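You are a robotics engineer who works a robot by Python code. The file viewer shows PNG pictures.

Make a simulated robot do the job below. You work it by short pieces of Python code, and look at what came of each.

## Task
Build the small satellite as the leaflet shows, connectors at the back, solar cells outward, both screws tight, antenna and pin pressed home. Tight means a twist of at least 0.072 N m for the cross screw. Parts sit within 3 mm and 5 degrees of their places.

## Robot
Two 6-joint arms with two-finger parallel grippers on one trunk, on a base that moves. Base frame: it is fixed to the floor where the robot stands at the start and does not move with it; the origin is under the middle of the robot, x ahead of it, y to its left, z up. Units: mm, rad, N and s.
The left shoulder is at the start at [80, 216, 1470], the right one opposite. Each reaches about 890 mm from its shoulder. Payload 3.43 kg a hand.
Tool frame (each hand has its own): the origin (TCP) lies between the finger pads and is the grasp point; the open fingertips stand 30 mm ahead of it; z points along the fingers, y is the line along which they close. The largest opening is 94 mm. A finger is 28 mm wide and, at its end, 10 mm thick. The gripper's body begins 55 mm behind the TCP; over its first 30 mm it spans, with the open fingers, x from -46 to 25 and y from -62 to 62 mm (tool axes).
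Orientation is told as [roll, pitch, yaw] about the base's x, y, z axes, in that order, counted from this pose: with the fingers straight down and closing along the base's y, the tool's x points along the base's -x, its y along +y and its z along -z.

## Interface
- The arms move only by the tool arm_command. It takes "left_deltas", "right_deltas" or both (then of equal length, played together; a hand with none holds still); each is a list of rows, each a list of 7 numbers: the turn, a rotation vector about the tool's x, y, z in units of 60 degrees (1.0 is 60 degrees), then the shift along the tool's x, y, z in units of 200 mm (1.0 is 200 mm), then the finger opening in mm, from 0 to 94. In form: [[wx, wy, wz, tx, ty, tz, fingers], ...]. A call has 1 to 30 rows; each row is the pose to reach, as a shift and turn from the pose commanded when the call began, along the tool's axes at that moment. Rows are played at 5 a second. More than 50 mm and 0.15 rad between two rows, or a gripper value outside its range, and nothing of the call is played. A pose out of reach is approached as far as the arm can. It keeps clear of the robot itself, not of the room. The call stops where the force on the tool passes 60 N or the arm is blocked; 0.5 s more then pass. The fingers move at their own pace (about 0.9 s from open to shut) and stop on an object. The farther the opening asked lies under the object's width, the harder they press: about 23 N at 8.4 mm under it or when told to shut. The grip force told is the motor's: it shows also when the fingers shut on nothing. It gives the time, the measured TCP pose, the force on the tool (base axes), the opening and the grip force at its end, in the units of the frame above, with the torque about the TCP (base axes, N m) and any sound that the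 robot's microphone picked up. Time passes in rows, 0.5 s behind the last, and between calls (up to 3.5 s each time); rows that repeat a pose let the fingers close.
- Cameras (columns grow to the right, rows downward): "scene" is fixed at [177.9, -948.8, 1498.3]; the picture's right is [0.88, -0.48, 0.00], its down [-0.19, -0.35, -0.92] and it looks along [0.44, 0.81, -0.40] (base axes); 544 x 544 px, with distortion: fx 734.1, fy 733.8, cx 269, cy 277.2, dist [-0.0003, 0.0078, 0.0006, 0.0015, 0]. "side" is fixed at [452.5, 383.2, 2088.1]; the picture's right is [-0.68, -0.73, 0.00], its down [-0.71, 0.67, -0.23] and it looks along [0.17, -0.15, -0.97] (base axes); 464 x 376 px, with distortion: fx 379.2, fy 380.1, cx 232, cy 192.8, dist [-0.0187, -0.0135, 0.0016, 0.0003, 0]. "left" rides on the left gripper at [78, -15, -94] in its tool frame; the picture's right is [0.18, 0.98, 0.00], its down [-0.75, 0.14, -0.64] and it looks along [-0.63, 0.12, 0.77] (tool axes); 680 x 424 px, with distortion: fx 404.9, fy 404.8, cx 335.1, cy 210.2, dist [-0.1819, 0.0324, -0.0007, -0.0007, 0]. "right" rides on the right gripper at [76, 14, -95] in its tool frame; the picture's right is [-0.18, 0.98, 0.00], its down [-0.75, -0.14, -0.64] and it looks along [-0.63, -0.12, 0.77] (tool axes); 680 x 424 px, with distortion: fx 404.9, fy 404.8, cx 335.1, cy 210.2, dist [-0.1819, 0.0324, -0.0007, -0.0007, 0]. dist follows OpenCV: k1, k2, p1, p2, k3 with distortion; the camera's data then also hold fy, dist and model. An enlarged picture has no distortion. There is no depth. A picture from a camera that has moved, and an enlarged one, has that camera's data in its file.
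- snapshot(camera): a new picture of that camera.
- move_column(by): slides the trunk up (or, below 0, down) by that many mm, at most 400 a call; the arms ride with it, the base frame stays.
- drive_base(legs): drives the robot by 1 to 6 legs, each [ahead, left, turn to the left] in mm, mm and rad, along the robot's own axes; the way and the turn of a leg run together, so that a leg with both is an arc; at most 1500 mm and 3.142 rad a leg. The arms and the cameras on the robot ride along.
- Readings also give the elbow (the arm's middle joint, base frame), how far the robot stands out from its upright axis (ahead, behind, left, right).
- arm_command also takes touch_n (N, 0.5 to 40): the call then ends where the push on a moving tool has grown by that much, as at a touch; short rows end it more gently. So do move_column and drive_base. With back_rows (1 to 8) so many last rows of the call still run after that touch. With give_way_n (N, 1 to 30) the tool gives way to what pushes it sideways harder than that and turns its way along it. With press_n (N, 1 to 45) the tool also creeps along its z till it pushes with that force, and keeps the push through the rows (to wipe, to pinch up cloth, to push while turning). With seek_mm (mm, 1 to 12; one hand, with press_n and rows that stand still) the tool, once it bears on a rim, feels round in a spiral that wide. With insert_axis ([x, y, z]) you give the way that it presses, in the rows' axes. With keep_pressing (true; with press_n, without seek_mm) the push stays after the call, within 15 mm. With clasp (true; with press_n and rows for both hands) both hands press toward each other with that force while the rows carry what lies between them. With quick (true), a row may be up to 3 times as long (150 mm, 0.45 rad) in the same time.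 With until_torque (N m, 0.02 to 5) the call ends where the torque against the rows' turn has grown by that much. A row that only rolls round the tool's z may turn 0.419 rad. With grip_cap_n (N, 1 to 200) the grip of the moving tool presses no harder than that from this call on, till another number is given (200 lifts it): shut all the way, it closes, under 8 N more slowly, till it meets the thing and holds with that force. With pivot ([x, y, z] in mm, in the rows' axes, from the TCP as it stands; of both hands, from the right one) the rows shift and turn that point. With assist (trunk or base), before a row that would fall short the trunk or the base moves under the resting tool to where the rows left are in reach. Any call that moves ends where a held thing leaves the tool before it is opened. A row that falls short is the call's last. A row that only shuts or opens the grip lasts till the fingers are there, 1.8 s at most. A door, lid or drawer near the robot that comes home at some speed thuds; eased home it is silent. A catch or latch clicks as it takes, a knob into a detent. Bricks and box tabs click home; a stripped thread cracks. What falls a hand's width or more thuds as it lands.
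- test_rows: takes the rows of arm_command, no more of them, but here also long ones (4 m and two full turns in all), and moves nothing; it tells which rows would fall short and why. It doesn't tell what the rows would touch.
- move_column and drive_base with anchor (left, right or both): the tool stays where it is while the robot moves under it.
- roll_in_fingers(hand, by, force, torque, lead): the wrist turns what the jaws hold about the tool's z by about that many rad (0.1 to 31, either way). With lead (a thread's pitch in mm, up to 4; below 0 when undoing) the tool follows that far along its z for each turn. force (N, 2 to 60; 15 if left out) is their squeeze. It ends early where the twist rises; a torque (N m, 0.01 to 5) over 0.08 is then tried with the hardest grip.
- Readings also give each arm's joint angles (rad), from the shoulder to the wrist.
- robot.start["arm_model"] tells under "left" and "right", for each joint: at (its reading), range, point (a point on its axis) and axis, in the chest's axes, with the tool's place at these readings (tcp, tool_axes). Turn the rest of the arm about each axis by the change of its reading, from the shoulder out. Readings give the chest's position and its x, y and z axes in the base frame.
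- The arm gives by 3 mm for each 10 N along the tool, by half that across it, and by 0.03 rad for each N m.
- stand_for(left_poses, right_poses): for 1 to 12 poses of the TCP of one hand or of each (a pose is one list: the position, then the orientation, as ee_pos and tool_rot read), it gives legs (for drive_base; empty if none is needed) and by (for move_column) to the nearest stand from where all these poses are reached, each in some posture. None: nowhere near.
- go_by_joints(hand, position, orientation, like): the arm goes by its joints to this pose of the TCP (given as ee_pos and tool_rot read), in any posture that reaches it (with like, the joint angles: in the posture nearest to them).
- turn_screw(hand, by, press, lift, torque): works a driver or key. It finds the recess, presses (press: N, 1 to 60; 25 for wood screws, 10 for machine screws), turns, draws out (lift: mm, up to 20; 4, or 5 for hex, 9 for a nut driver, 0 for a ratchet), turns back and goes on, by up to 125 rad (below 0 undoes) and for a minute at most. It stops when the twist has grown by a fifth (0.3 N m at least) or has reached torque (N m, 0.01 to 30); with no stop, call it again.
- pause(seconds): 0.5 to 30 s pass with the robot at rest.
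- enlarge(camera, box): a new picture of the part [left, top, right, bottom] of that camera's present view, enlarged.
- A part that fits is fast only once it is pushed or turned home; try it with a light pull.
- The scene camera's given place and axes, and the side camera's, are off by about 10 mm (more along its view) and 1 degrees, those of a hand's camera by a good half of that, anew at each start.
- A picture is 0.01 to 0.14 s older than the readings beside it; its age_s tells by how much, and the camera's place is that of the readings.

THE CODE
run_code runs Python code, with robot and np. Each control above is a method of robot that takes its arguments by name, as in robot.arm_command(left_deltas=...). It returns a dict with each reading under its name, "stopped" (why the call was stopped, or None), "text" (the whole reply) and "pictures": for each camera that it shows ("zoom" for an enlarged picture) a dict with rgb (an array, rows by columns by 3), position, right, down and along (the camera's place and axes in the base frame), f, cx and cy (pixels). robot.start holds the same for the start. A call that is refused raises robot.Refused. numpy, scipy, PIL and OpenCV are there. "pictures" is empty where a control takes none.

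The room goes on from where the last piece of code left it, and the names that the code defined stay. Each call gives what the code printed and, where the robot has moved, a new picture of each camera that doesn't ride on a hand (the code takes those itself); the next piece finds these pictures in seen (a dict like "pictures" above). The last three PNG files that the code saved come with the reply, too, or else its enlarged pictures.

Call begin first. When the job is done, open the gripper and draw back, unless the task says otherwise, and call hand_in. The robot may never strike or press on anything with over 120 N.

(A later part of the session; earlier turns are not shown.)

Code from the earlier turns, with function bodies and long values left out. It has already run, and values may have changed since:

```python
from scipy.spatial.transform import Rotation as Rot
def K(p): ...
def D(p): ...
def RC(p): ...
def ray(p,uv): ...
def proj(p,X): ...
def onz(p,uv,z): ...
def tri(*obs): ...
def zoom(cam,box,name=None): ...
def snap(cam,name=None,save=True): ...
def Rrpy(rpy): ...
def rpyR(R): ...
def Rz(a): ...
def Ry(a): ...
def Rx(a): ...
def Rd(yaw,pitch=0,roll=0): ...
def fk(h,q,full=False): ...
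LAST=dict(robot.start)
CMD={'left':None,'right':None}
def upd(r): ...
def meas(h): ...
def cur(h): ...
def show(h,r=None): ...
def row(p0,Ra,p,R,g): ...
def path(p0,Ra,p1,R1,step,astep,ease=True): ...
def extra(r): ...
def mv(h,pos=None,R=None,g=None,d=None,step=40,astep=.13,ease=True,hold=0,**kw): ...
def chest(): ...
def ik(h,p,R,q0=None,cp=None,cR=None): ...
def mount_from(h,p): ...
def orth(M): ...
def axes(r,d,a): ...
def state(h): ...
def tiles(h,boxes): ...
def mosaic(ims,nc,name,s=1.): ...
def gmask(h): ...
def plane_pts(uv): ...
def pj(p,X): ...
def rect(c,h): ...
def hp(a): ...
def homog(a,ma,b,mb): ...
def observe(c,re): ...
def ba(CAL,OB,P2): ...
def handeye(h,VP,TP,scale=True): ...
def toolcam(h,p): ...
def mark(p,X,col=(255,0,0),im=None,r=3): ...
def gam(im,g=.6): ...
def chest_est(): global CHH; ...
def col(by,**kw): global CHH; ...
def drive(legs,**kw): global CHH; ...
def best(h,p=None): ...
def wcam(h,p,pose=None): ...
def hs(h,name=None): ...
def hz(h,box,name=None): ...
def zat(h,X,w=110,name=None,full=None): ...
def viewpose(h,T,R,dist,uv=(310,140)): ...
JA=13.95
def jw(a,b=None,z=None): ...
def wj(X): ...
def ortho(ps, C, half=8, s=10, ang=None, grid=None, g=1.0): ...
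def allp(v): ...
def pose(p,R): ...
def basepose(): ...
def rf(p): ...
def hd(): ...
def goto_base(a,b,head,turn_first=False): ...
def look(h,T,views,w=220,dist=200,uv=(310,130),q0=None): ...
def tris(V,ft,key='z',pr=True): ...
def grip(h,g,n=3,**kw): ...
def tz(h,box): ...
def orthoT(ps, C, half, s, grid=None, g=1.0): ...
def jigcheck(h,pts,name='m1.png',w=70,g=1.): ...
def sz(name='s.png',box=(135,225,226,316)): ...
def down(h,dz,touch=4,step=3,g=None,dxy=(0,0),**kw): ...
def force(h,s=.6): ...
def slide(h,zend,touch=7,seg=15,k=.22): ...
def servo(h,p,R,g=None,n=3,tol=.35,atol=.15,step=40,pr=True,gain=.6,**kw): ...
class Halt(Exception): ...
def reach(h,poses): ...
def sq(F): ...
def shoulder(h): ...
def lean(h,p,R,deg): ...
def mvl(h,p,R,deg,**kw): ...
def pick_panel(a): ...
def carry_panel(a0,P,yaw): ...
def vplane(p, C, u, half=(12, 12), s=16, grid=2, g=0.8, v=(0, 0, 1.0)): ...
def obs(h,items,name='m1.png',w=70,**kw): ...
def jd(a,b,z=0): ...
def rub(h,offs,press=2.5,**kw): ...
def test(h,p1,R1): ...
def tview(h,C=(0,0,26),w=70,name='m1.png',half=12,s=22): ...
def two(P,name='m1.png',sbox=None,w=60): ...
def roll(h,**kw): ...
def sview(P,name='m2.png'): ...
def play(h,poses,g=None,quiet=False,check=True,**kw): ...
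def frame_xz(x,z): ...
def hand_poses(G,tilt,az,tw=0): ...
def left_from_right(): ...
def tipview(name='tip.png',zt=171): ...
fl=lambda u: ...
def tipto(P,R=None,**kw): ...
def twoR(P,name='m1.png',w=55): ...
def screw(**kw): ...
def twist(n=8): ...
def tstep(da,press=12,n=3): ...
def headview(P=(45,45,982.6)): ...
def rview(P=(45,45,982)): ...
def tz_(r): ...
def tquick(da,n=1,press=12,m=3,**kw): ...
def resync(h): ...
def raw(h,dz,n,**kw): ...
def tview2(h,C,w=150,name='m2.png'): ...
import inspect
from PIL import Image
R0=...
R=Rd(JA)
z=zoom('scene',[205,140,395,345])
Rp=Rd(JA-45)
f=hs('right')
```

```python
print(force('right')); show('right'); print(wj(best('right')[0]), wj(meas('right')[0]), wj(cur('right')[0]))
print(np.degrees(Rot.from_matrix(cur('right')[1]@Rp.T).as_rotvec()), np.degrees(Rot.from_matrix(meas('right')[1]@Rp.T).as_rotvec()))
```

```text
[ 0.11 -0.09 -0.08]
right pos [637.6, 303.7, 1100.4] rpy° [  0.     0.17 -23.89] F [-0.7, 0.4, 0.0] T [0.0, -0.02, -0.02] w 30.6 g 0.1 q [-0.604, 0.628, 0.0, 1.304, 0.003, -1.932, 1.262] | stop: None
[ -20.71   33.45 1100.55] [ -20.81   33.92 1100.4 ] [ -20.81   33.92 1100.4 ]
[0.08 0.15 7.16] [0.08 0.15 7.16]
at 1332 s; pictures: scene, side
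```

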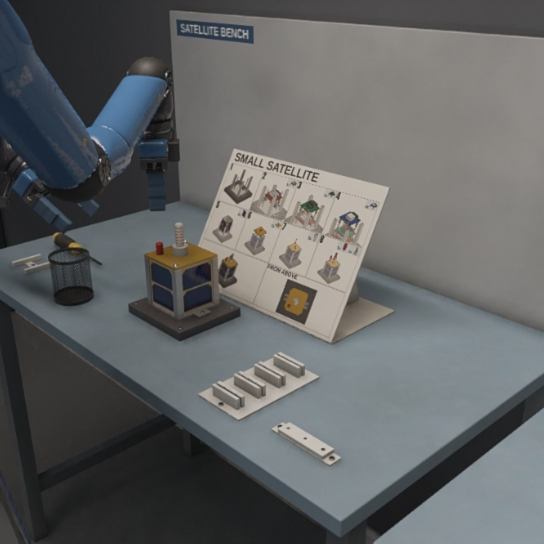

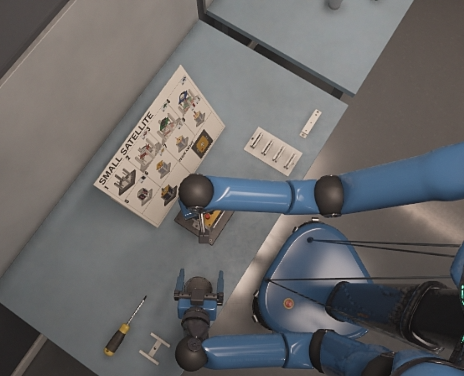

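```python
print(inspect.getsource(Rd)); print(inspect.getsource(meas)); print(R0)
import types,dis
mine={'f','r','R','P','p0','R0','yaw','ps','rv','t','z','F','i','Rp'}
def gl(c):
    s={x.argval for x in dis.get_instructions(c) if x.opname=='LOAD_GLOBAL'}
    for k in c.co_consts:
        if isinstance(k,types.CodeType): s|=gl(k)
    return s
for n_,v_ in list(globals().items()):
    if isinstance(v_,types.FunctionType) and gl(v_.__code__)&mine: print(n_,gl(v_.__code__)&mine)
R0=np.diag([-1.,1,-1]); CMD['right']=None; CMD['left']=None
cp_,cR_=chest_est()
for h_ in ('left','right'):
    print(h_,np.degrees(Rot.from_matrix((cR_@fk(h_,LAST[h_+'_joint angles'])[1])@meas(h_)[1].T).as_rotvec()))
```

```text
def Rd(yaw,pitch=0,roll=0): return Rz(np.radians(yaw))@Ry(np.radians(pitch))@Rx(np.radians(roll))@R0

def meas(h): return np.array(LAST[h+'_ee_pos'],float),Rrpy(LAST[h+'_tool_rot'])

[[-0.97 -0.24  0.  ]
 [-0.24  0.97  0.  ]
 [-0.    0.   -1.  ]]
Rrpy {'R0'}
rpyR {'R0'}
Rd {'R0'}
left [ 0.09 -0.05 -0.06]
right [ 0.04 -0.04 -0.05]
at 1332 s; pictures: none, as the robot has not moved
```

```python
Rp=Rd(JA-45)
servo('right',jw((-28,28,1095)),Rp,step=10)
r=down('right',55,touch=4,step=5)
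servo('right',jw((-27.6,28,1036)),Rp,step=5)
two((-28,28,1000),w=110)
im_=hs('right'); Image.fromarray(im_['rgb']).save('r1.png')
```

```text
servo 3 jig [ -28.17   27.98 1095.49] err [ 0.17  0.02 -0.49] rot err [0.14 0.25 0.11] F [0.0, 0.5, -0.1]
down-> [ -28.46   27.85 1040.5 ] F [1.0, 0.7, -0.7] T [0.03, 0.01, 0.03] |  []
servo 3 jig [ -27.61   27.14 1036.41] err [ 0.01  0.86 -0.41] rot err [-0.23  0.29  0.03] F [-0.2, 0.3, -0.3]
at 1338 s; pictures: scene, side, m1.png, r1.png
```

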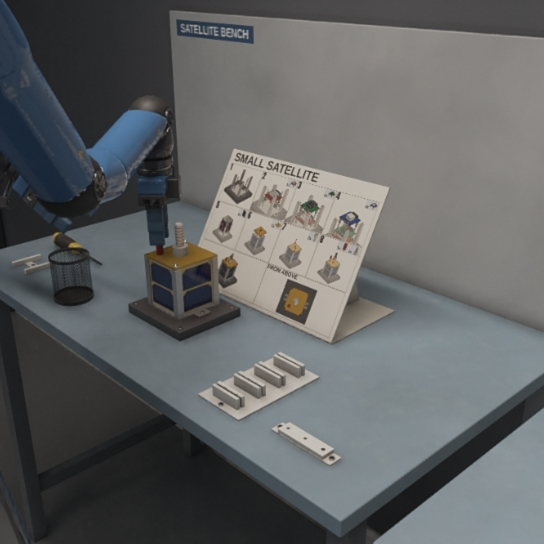

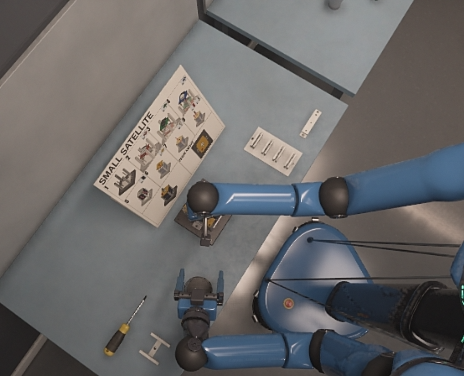

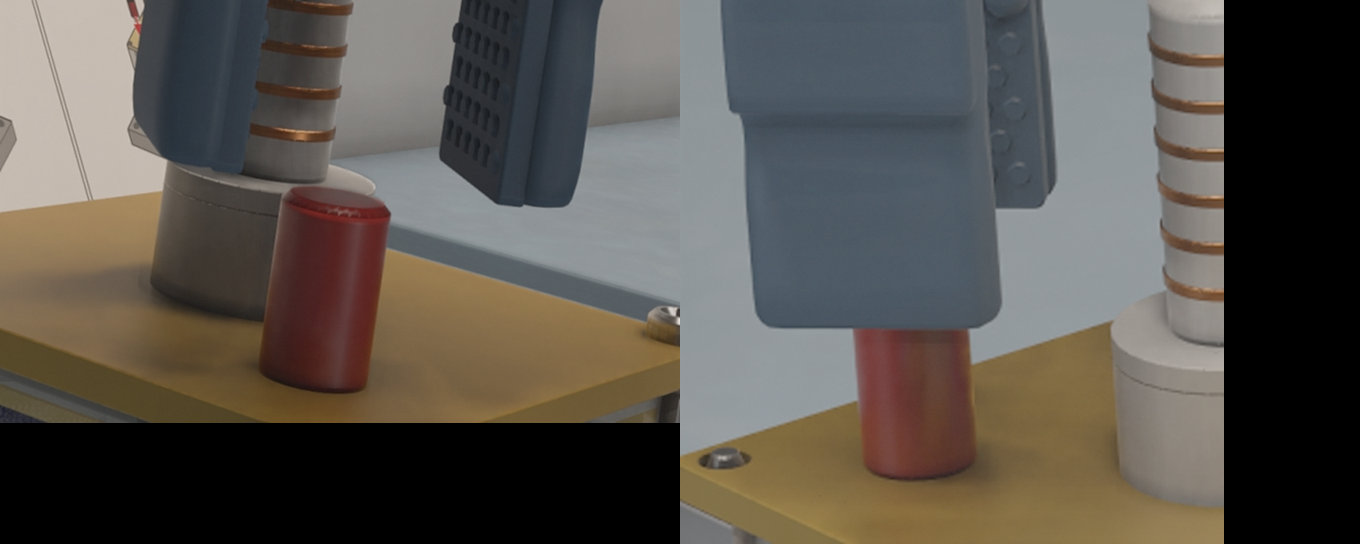

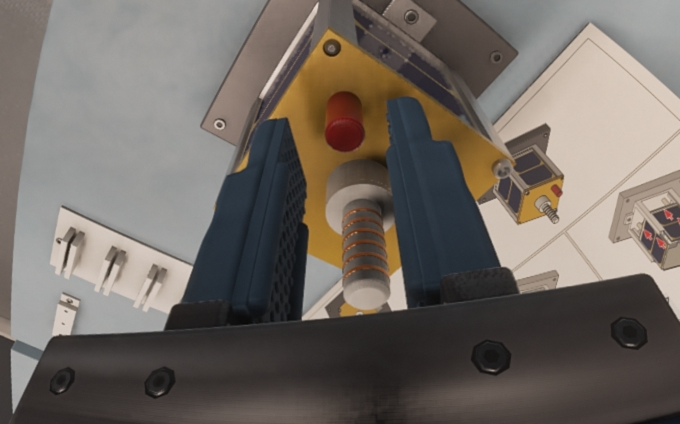

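```python
r=down('right',19,touch=4,step=3)
r=grip('right',0,n=5)
Fz=force('right');print(Fz, wj(best('right')[0]))
z0_=wj(best('right')[0])[2]
for k_ in range(7):
    if Fz[2]<-2.2 or wj(best('right')[0])[2]>z0_+1.8: break
    Fz=raw('right',-0.6,2)
two((-28,28,990),w=80)
```

```text
down-> [ -27.57   28.14 1016.22] F [0.1, 0.0, -0.5] T [-0.04, 0.0, 0.0] |  []
grip 12.7 22.9 F [-0.8, -0.2, 1.1] T [-0.01, 0.0, -0.03] None []
[-0.22 -0.66  1.05] [ -27.37   28.06 1017.01]
raw -0.6 [ -27.45   27.96 1016.81] F [ 0.28 -2.89  0.06]  []
raw -0.6 [ -27.49   27.97 1017.25] F [ 1.41 -1.72 -0.79]  []
raw -0.6 [ -27.35   28.06 1017.49] F [ 1.62 -1.87 -3.06]  []
at 1346 s; pictures: scene, side, m1.png
```

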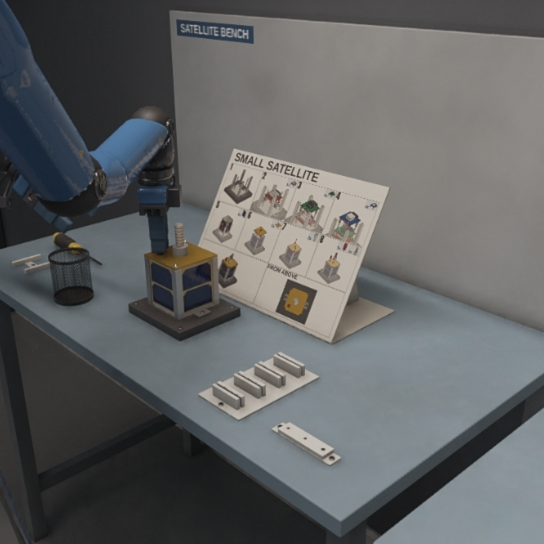

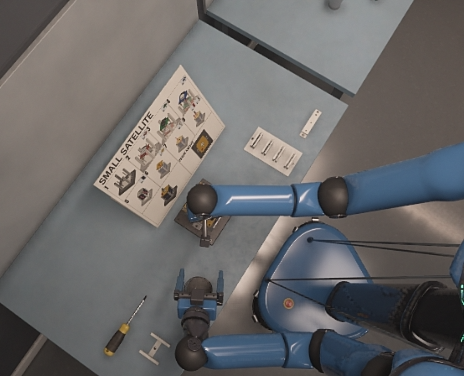

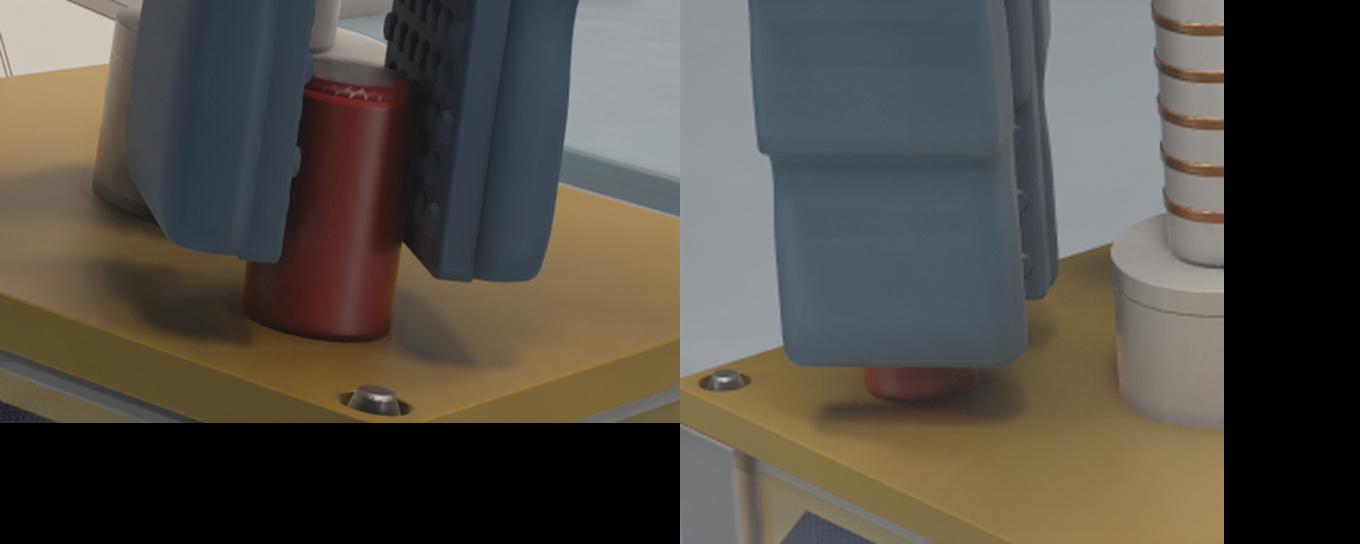

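```python
Fz=raw('right',4.0,4)
Fz=raw('right',-2.2,3)
r=grip('right',32,n=5)
print(force('right'))
r=mv('right',d=(0,0,75),step=10,touch_n=6,quiet=True); print(r['stopped'],wj(best('right')[0]))
im_=hs('right'); Image.fromarray(im_['rgb']).save('r1.png')
im2=hs('left'); z_=zat('left',jw((0,0,965)),300,full=im2); Image.fromarray(gam(z_['rgb'][::-1,::-1].copy(),.8)).save('l1.png')
sz((125,212,245,342))
```

```text
raw 4.0 [ -27.02   28.24 1017.2 ] F [-0.89 -2.19  3.9 ]  []
raw -2.2 [ -26.9    27.69 1017.32] F [-0.32 -1.02  0.69]  []
grip 31.8 0.0 F [-0.2, -0.1, 0.4] T [-0.01, -0.01, 0.0] None []
[-0.13  0.   -0.04]
None [ -26.59   27.53 1091.49]
Traceback (most recent call last):
  File "code147", line 8, in <module>
    sz((125,212,245,342))
    ~~^^^^^^^^^^^^^^^^^^^
  File "code29", line 10, in sz
    s=zoom('scene',box);Image.fromarray(s['rgb']).resize((1000,1000),Image.BICUBIC).save(name);return s
                        ~~~~~~~~~~~~~~~~~~~~~~~~~~~~~~~~~~~~~~~~~~~~~~~~~~~~~~~~~~~~~~~~^^^^^^
ValueError: unknown file extension:
at 1354 s; pictures: scene, side, r1.png, l1.png
```

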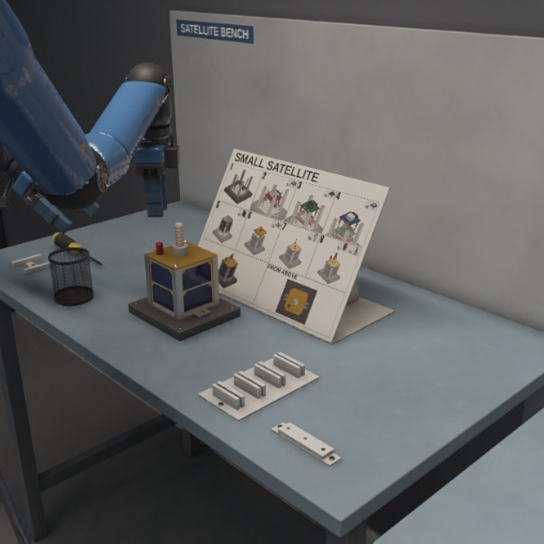

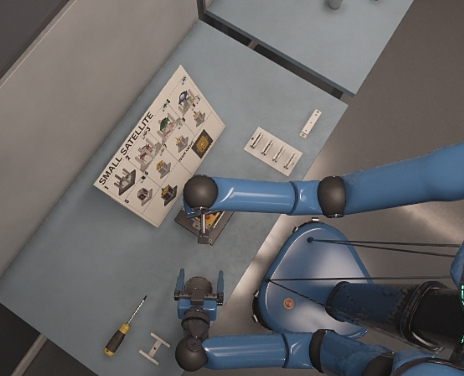

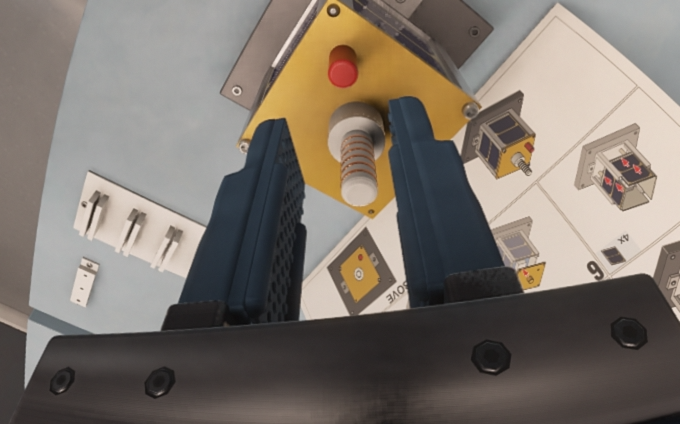

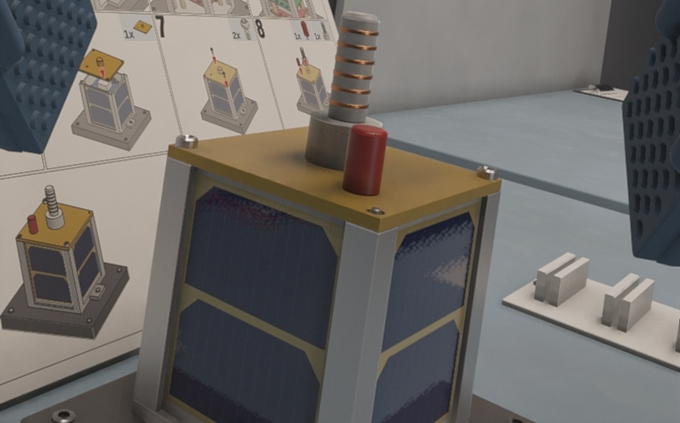

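```python
mvl('right',jw((-90,-40,1115)),Rd(JA-20),15,step=25,quiet=True)
mv('right',jw((-170,-300,1120)),Rd(JA,-25),g=94,step=30,quiet=True)
mv('left',jw((-175,255,1125)),Rd(JA-40,-45),g=94,step=25,quiet=True)
print(force('right'),force('left')); show('right'); show('left')
print(wj(best('right')[0]),wj(best('left')[0]))
z_=zoom('side',[155,150,265,260]); Image.fromarray(z_['rgb']).save('top.png')
a_=robot.start['pictures']; 
mosaic([a_['side']['rgb'],robot.snapshot(camera='side')['pictures']['side']['rgb']],2,'cmp.png')
im2=hs('left'); Image.fromarray(im2['rgb'][::-1,::-1].copy()).save('l1.png')
```

```text
[0.15 0.13 0.16] [-0.18 -0.54  0.18]
right pos [572.2, -57.5, 1117.3] rpy° [  0.34 -25.1   13.92] F [-0.1, 0.4, 0.2] T [0.0, 0.03, 0.01] w 93.9 g 0.1 q [0.099, -0.255, 0.0, 2.482, 0.051, -1.791, -0.082] | stop: None
left pos [432.9, 482.7, 1124.0] rpy° [ -0.06 -44.81 -25.67] F [0.7, 0.4, -0.6] T [-0.01, -0.03, 0.05] w 93.9 g 0.0 q [0.815, -0.154, 0.0, 2.274, 0.841, -1.908, -1.122] | stop: None
[-171.65 -300.87 1117.93] [-176.49  256.34 1124.4 ]
at 1363 s; pictures: scene, side, top.png, cmp.png, l1.png
```

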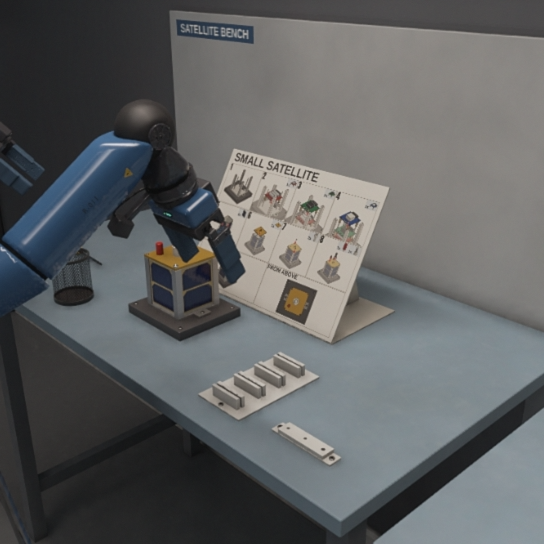

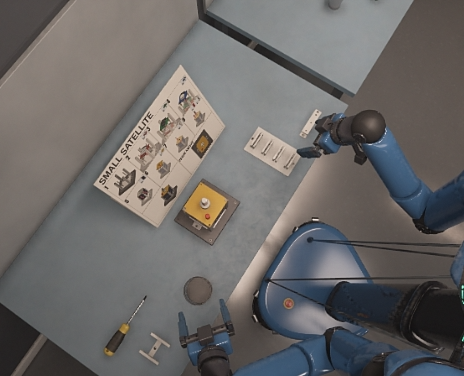

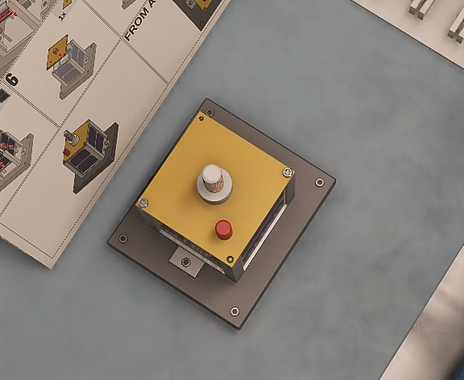

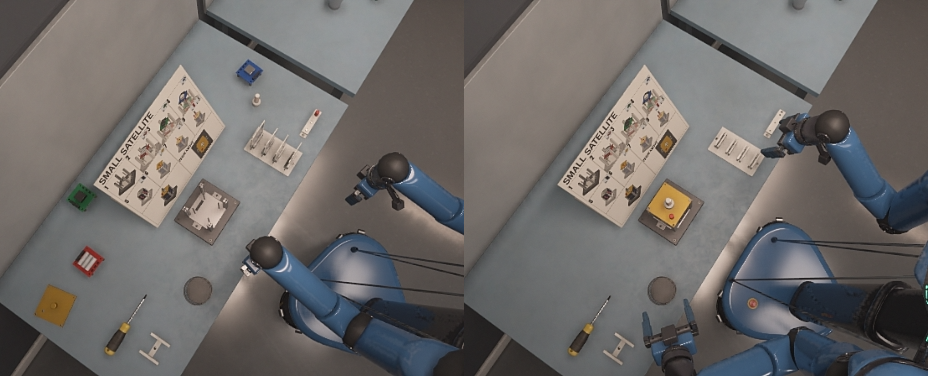

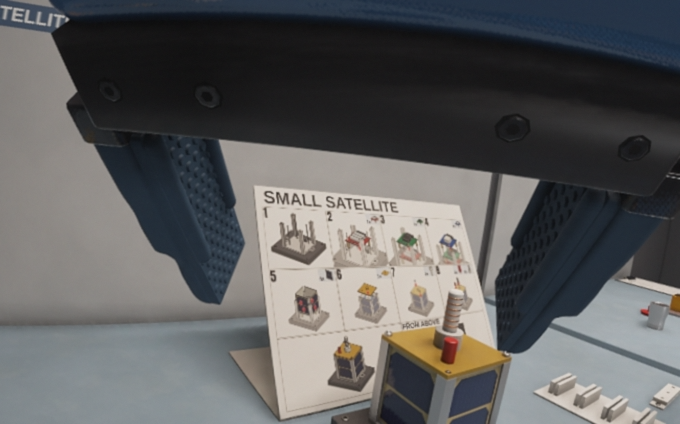

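Request:
hand_in()

```text
Handed in.
```

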